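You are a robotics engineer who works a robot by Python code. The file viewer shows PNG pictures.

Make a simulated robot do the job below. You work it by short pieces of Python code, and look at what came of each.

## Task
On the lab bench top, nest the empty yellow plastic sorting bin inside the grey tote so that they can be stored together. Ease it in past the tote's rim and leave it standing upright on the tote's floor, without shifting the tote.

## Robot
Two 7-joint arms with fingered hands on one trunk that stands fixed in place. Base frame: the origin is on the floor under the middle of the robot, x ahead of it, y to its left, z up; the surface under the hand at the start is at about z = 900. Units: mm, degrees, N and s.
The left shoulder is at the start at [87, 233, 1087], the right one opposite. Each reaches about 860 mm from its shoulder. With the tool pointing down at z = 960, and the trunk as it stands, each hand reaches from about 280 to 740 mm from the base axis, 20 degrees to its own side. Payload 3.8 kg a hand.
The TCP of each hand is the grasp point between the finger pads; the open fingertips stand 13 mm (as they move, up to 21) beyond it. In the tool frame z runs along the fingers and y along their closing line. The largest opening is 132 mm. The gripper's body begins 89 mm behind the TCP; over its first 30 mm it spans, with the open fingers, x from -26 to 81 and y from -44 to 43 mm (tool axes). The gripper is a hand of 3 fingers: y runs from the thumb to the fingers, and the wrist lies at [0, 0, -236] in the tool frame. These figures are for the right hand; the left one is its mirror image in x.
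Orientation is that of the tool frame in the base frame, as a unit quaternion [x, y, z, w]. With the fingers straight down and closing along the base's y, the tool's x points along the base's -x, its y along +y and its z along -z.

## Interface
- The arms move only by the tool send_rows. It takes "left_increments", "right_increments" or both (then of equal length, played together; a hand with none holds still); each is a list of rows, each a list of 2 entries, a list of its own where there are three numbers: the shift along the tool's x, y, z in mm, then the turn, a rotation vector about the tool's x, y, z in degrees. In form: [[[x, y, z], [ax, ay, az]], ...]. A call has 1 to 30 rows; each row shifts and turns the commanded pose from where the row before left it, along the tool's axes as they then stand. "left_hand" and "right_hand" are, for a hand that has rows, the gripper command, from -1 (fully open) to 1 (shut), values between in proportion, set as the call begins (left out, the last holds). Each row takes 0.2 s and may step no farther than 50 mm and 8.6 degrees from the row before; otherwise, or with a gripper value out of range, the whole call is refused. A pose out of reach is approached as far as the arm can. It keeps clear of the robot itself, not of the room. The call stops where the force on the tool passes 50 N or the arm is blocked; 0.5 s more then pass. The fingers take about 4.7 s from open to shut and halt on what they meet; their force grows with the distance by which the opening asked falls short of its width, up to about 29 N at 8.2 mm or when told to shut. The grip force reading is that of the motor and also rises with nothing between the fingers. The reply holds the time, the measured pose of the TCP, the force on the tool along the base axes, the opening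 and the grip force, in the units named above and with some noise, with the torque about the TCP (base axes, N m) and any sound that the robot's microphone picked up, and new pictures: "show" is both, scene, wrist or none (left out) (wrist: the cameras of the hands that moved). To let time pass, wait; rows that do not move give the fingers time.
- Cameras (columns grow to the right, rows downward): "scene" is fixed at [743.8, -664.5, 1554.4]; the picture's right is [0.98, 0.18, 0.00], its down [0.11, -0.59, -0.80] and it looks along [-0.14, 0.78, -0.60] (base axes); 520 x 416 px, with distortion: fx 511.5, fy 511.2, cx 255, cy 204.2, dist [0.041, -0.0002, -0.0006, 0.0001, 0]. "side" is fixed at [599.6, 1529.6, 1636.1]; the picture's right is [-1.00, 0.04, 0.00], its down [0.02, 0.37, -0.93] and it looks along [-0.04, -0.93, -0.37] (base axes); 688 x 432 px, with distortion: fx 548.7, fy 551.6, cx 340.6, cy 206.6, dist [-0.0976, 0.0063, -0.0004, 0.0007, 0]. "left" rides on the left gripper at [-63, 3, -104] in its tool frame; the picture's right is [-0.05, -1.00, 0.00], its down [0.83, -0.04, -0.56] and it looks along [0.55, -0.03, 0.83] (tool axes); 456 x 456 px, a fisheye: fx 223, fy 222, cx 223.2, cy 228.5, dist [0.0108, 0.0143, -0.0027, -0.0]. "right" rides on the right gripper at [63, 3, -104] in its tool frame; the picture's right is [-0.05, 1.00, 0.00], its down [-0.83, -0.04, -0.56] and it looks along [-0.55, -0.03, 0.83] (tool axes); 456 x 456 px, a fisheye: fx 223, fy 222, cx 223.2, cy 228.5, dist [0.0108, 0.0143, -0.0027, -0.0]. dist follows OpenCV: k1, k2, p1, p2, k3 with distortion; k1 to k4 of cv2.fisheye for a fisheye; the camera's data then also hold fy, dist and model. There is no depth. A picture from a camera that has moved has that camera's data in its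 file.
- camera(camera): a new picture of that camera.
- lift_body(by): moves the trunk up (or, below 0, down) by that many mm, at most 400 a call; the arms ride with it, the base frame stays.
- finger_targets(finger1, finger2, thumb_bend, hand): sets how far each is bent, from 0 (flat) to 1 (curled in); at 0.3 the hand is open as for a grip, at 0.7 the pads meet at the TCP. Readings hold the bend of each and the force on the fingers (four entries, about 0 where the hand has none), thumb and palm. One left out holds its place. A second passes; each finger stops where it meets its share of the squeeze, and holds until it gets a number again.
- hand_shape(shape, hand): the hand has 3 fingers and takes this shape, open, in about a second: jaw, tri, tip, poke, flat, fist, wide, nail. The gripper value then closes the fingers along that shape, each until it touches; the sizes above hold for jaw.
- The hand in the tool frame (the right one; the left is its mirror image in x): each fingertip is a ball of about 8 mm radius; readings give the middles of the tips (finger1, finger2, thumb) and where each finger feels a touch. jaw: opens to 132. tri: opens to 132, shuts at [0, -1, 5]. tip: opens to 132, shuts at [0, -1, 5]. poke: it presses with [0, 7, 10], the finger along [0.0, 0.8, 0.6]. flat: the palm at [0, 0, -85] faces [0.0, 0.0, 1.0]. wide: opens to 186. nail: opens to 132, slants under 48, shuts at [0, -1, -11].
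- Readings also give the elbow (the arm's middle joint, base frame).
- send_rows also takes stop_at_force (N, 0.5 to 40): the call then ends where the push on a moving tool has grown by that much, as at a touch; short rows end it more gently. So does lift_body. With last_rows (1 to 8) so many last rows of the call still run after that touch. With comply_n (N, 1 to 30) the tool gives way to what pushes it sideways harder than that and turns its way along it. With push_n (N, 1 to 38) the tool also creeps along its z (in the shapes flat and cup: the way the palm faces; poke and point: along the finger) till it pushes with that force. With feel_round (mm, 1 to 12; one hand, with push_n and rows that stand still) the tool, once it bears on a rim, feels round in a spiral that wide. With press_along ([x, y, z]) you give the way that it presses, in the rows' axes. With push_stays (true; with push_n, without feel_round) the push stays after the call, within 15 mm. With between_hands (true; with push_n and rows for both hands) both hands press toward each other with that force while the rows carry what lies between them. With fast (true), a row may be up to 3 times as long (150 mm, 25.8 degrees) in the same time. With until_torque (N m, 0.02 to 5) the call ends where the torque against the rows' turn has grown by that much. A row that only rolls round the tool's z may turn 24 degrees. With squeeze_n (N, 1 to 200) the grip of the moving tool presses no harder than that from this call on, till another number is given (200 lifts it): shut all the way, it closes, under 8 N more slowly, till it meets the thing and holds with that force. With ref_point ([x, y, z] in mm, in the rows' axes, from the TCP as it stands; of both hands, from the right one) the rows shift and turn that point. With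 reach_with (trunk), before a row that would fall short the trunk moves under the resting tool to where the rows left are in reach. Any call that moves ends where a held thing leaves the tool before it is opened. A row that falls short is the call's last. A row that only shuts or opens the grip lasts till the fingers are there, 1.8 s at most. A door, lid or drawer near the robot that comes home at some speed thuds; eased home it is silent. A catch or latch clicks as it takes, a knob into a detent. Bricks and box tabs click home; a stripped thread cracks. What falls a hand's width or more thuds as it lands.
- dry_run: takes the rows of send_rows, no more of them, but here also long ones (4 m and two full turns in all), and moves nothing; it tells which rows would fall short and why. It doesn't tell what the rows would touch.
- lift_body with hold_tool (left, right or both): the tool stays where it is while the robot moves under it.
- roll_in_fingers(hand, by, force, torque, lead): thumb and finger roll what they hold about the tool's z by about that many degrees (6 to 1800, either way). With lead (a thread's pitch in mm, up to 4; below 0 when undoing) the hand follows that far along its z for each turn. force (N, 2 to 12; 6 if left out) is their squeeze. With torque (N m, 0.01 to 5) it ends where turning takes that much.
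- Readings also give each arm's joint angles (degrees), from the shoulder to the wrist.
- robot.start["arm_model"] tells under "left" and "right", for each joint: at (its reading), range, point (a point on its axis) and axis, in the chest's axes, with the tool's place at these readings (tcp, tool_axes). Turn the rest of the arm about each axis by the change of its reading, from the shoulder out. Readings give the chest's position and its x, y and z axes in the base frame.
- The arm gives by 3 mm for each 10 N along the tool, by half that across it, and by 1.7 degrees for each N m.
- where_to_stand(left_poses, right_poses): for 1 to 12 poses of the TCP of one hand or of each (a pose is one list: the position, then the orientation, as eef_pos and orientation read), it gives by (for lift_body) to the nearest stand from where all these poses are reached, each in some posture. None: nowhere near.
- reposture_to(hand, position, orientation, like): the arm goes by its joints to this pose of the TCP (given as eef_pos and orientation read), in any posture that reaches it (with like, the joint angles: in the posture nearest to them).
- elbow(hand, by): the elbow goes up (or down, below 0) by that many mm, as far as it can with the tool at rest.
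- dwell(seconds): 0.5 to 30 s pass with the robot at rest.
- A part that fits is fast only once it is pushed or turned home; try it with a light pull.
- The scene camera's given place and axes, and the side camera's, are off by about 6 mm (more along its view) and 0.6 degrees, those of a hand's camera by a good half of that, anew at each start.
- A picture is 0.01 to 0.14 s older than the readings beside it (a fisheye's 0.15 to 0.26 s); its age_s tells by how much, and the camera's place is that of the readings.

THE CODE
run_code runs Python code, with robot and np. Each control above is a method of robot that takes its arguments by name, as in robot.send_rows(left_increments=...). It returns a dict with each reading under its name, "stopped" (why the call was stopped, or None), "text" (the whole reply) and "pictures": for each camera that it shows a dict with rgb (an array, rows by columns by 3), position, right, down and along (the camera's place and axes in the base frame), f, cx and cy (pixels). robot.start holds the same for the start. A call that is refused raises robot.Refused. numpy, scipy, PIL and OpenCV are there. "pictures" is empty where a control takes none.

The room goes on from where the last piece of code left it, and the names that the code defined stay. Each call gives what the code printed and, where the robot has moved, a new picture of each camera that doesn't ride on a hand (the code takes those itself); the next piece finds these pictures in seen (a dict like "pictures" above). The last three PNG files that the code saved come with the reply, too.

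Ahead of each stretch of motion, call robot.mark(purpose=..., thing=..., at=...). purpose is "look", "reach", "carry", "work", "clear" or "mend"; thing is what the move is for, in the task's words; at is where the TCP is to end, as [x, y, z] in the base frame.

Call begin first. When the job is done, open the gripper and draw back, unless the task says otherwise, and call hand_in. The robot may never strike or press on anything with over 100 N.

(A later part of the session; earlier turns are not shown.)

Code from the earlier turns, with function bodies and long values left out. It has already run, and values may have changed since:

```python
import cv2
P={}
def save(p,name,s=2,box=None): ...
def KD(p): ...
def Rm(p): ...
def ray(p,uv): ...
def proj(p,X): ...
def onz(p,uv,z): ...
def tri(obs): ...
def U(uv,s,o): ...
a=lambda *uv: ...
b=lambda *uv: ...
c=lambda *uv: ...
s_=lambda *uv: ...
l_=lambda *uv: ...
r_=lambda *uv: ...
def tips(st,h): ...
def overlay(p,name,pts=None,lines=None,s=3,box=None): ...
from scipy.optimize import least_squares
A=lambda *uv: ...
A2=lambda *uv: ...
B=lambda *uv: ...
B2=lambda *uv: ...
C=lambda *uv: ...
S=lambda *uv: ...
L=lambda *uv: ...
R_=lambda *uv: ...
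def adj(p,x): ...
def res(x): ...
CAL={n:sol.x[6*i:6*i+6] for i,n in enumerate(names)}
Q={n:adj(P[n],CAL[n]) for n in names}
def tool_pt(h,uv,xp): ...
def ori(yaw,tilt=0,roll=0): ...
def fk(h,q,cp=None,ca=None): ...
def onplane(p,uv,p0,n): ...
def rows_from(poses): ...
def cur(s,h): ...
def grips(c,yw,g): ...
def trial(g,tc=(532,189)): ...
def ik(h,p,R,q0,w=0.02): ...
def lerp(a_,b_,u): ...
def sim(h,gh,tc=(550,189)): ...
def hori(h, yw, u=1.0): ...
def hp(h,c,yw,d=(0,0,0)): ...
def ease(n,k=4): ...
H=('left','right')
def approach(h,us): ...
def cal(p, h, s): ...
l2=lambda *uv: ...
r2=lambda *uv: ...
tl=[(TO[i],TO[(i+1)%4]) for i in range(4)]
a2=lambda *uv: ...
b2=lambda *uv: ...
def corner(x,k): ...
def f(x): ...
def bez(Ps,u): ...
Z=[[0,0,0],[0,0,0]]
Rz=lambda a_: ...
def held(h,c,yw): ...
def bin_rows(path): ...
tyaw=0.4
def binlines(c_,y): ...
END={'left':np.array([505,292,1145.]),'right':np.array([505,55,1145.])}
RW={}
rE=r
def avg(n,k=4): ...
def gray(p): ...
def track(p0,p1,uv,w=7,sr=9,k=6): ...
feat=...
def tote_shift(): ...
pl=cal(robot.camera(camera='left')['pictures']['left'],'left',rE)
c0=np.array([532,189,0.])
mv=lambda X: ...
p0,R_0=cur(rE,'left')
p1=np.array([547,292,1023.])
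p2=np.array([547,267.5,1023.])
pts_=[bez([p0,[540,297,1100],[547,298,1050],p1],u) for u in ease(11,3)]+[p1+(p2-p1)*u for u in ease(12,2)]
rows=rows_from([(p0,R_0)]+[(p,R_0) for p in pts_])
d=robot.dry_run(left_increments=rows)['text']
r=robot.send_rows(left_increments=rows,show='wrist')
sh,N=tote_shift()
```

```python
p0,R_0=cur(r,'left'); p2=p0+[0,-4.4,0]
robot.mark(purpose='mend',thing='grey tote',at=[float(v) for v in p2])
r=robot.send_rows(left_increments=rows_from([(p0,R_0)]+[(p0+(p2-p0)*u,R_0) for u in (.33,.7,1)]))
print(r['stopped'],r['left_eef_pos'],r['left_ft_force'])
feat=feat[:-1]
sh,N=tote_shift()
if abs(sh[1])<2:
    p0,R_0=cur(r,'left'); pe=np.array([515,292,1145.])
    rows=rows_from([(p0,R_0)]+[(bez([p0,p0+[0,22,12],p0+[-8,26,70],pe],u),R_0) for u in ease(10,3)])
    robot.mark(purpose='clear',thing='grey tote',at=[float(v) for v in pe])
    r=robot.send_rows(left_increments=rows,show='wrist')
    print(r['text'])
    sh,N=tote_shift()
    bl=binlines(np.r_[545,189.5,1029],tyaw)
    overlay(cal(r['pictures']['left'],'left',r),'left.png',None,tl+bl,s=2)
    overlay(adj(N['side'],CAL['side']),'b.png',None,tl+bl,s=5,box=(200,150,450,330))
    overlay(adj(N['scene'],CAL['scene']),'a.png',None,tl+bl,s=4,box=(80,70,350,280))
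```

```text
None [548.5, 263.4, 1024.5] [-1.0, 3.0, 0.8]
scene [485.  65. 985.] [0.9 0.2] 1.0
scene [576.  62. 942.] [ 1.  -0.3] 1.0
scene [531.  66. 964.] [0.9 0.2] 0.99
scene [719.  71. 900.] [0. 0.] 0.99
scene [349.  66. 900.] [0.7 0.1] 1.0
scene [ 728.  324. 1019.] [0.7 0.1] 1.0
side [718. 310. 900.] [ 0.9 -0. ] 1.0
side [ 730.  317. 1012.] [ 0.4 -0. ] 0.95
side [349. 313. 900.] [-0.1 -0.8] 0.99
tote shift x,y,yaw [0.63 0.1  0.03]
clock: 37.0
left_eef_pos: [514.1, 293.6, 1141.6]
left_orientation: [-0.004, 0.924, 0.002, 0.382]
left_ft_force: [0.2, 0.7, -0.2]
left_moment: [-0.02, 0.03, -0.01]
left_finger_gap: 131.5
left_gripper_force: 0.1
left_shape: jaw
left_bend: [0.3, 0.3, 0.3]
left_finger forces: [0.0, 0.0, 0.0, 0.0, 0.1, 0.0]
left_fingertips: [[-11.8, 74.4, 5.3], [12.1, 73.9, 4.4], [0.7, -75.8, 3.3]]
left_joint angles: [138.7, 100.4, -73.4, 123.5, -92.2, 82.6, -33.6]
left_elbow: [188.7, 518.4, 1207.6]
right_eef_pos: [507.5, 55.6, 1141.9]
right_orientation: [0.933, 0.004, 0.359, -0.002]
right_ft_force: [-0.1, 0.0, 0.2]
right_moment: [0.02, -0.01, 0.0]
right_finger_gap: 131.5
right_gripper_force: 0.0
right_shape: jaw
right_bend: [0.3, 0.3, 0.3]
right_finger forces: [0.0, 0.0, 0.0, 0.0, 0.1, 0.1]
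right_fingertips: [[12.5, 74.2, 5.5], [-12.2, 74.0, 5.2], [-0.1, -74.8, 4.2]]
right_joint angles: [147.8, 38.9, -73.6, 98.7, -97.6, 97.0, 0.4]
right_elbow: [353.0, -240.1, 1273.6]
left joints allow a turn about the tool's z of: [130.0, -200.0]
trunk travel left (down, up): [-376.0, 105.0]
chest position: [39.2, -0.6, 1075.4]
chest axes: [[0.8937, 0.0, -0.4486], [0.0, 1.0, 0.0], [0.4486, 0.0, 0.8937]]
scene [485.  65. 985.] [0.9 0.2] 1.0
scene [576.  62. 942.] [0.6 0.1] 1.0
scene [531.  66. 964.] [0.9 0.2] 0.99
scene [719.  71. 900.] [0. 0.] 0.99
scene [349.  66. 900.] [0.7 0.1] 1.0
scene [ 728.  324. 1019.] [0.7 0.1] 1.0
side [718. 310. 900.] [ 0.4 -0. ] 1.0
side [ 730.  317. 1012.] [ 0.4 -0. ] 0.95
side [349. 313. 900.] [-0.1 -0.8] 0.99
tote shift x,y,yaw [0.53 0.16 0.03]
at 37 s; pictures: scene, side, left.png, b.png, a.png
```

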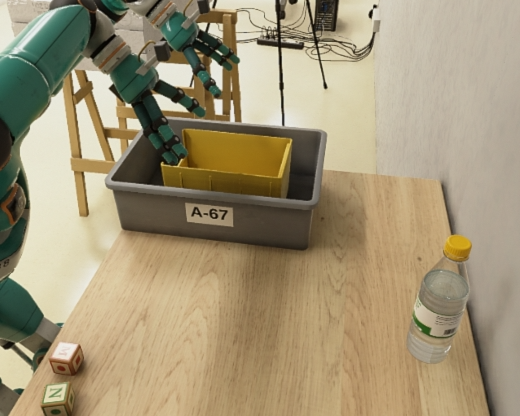

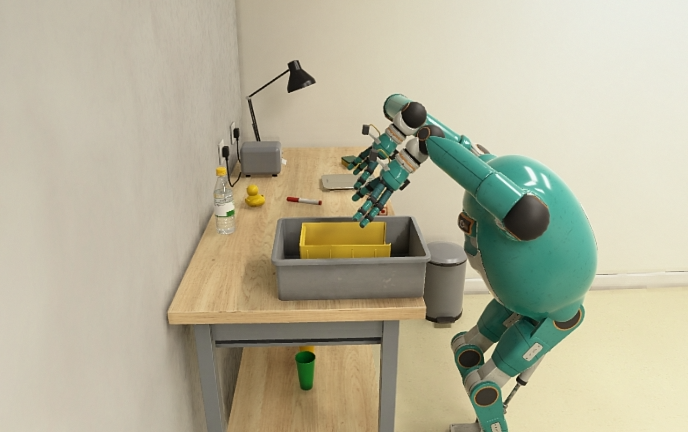

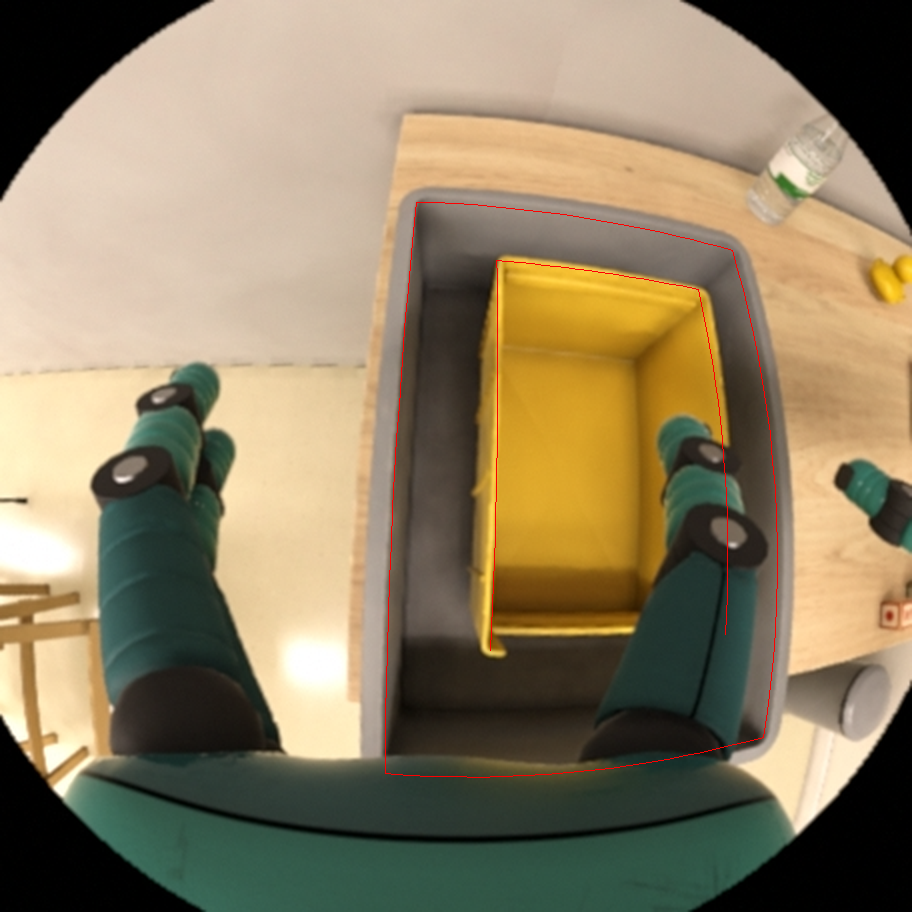

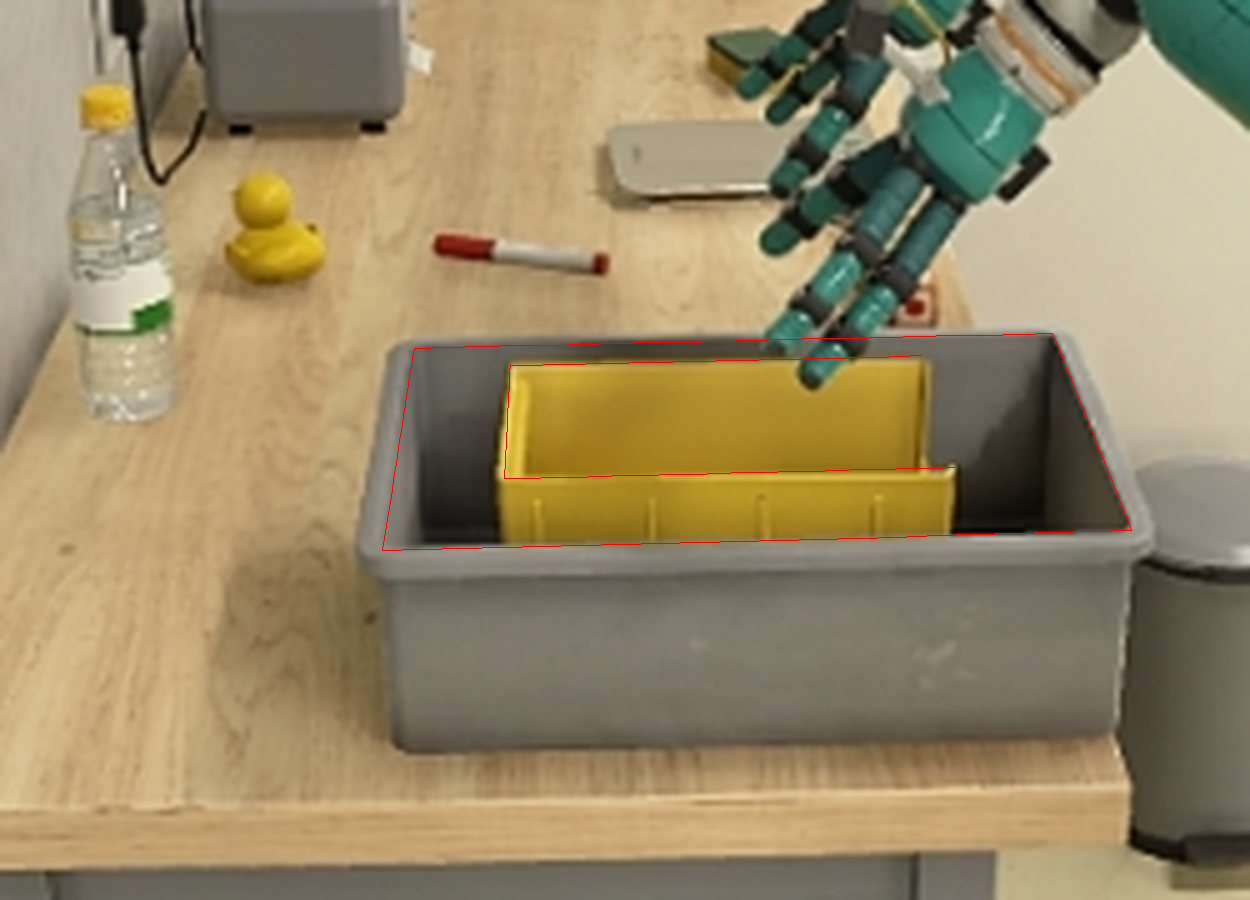

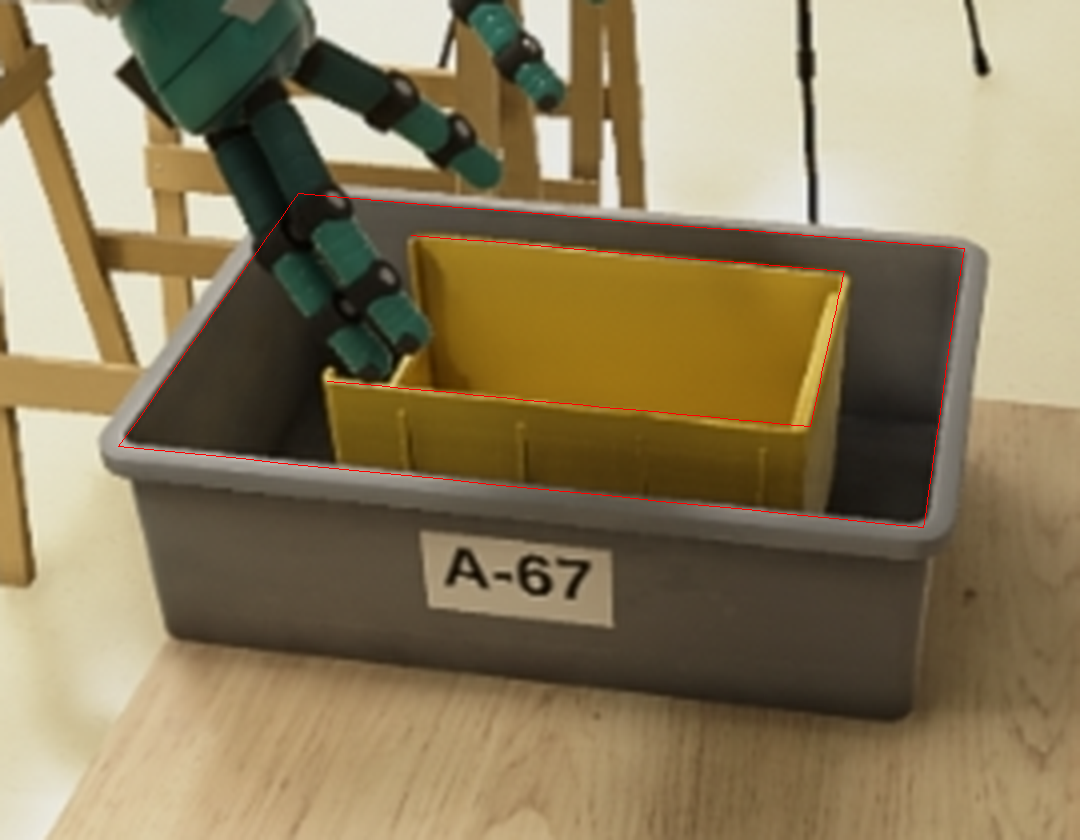

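Request:
hand_in()

```text
Handed in.
```

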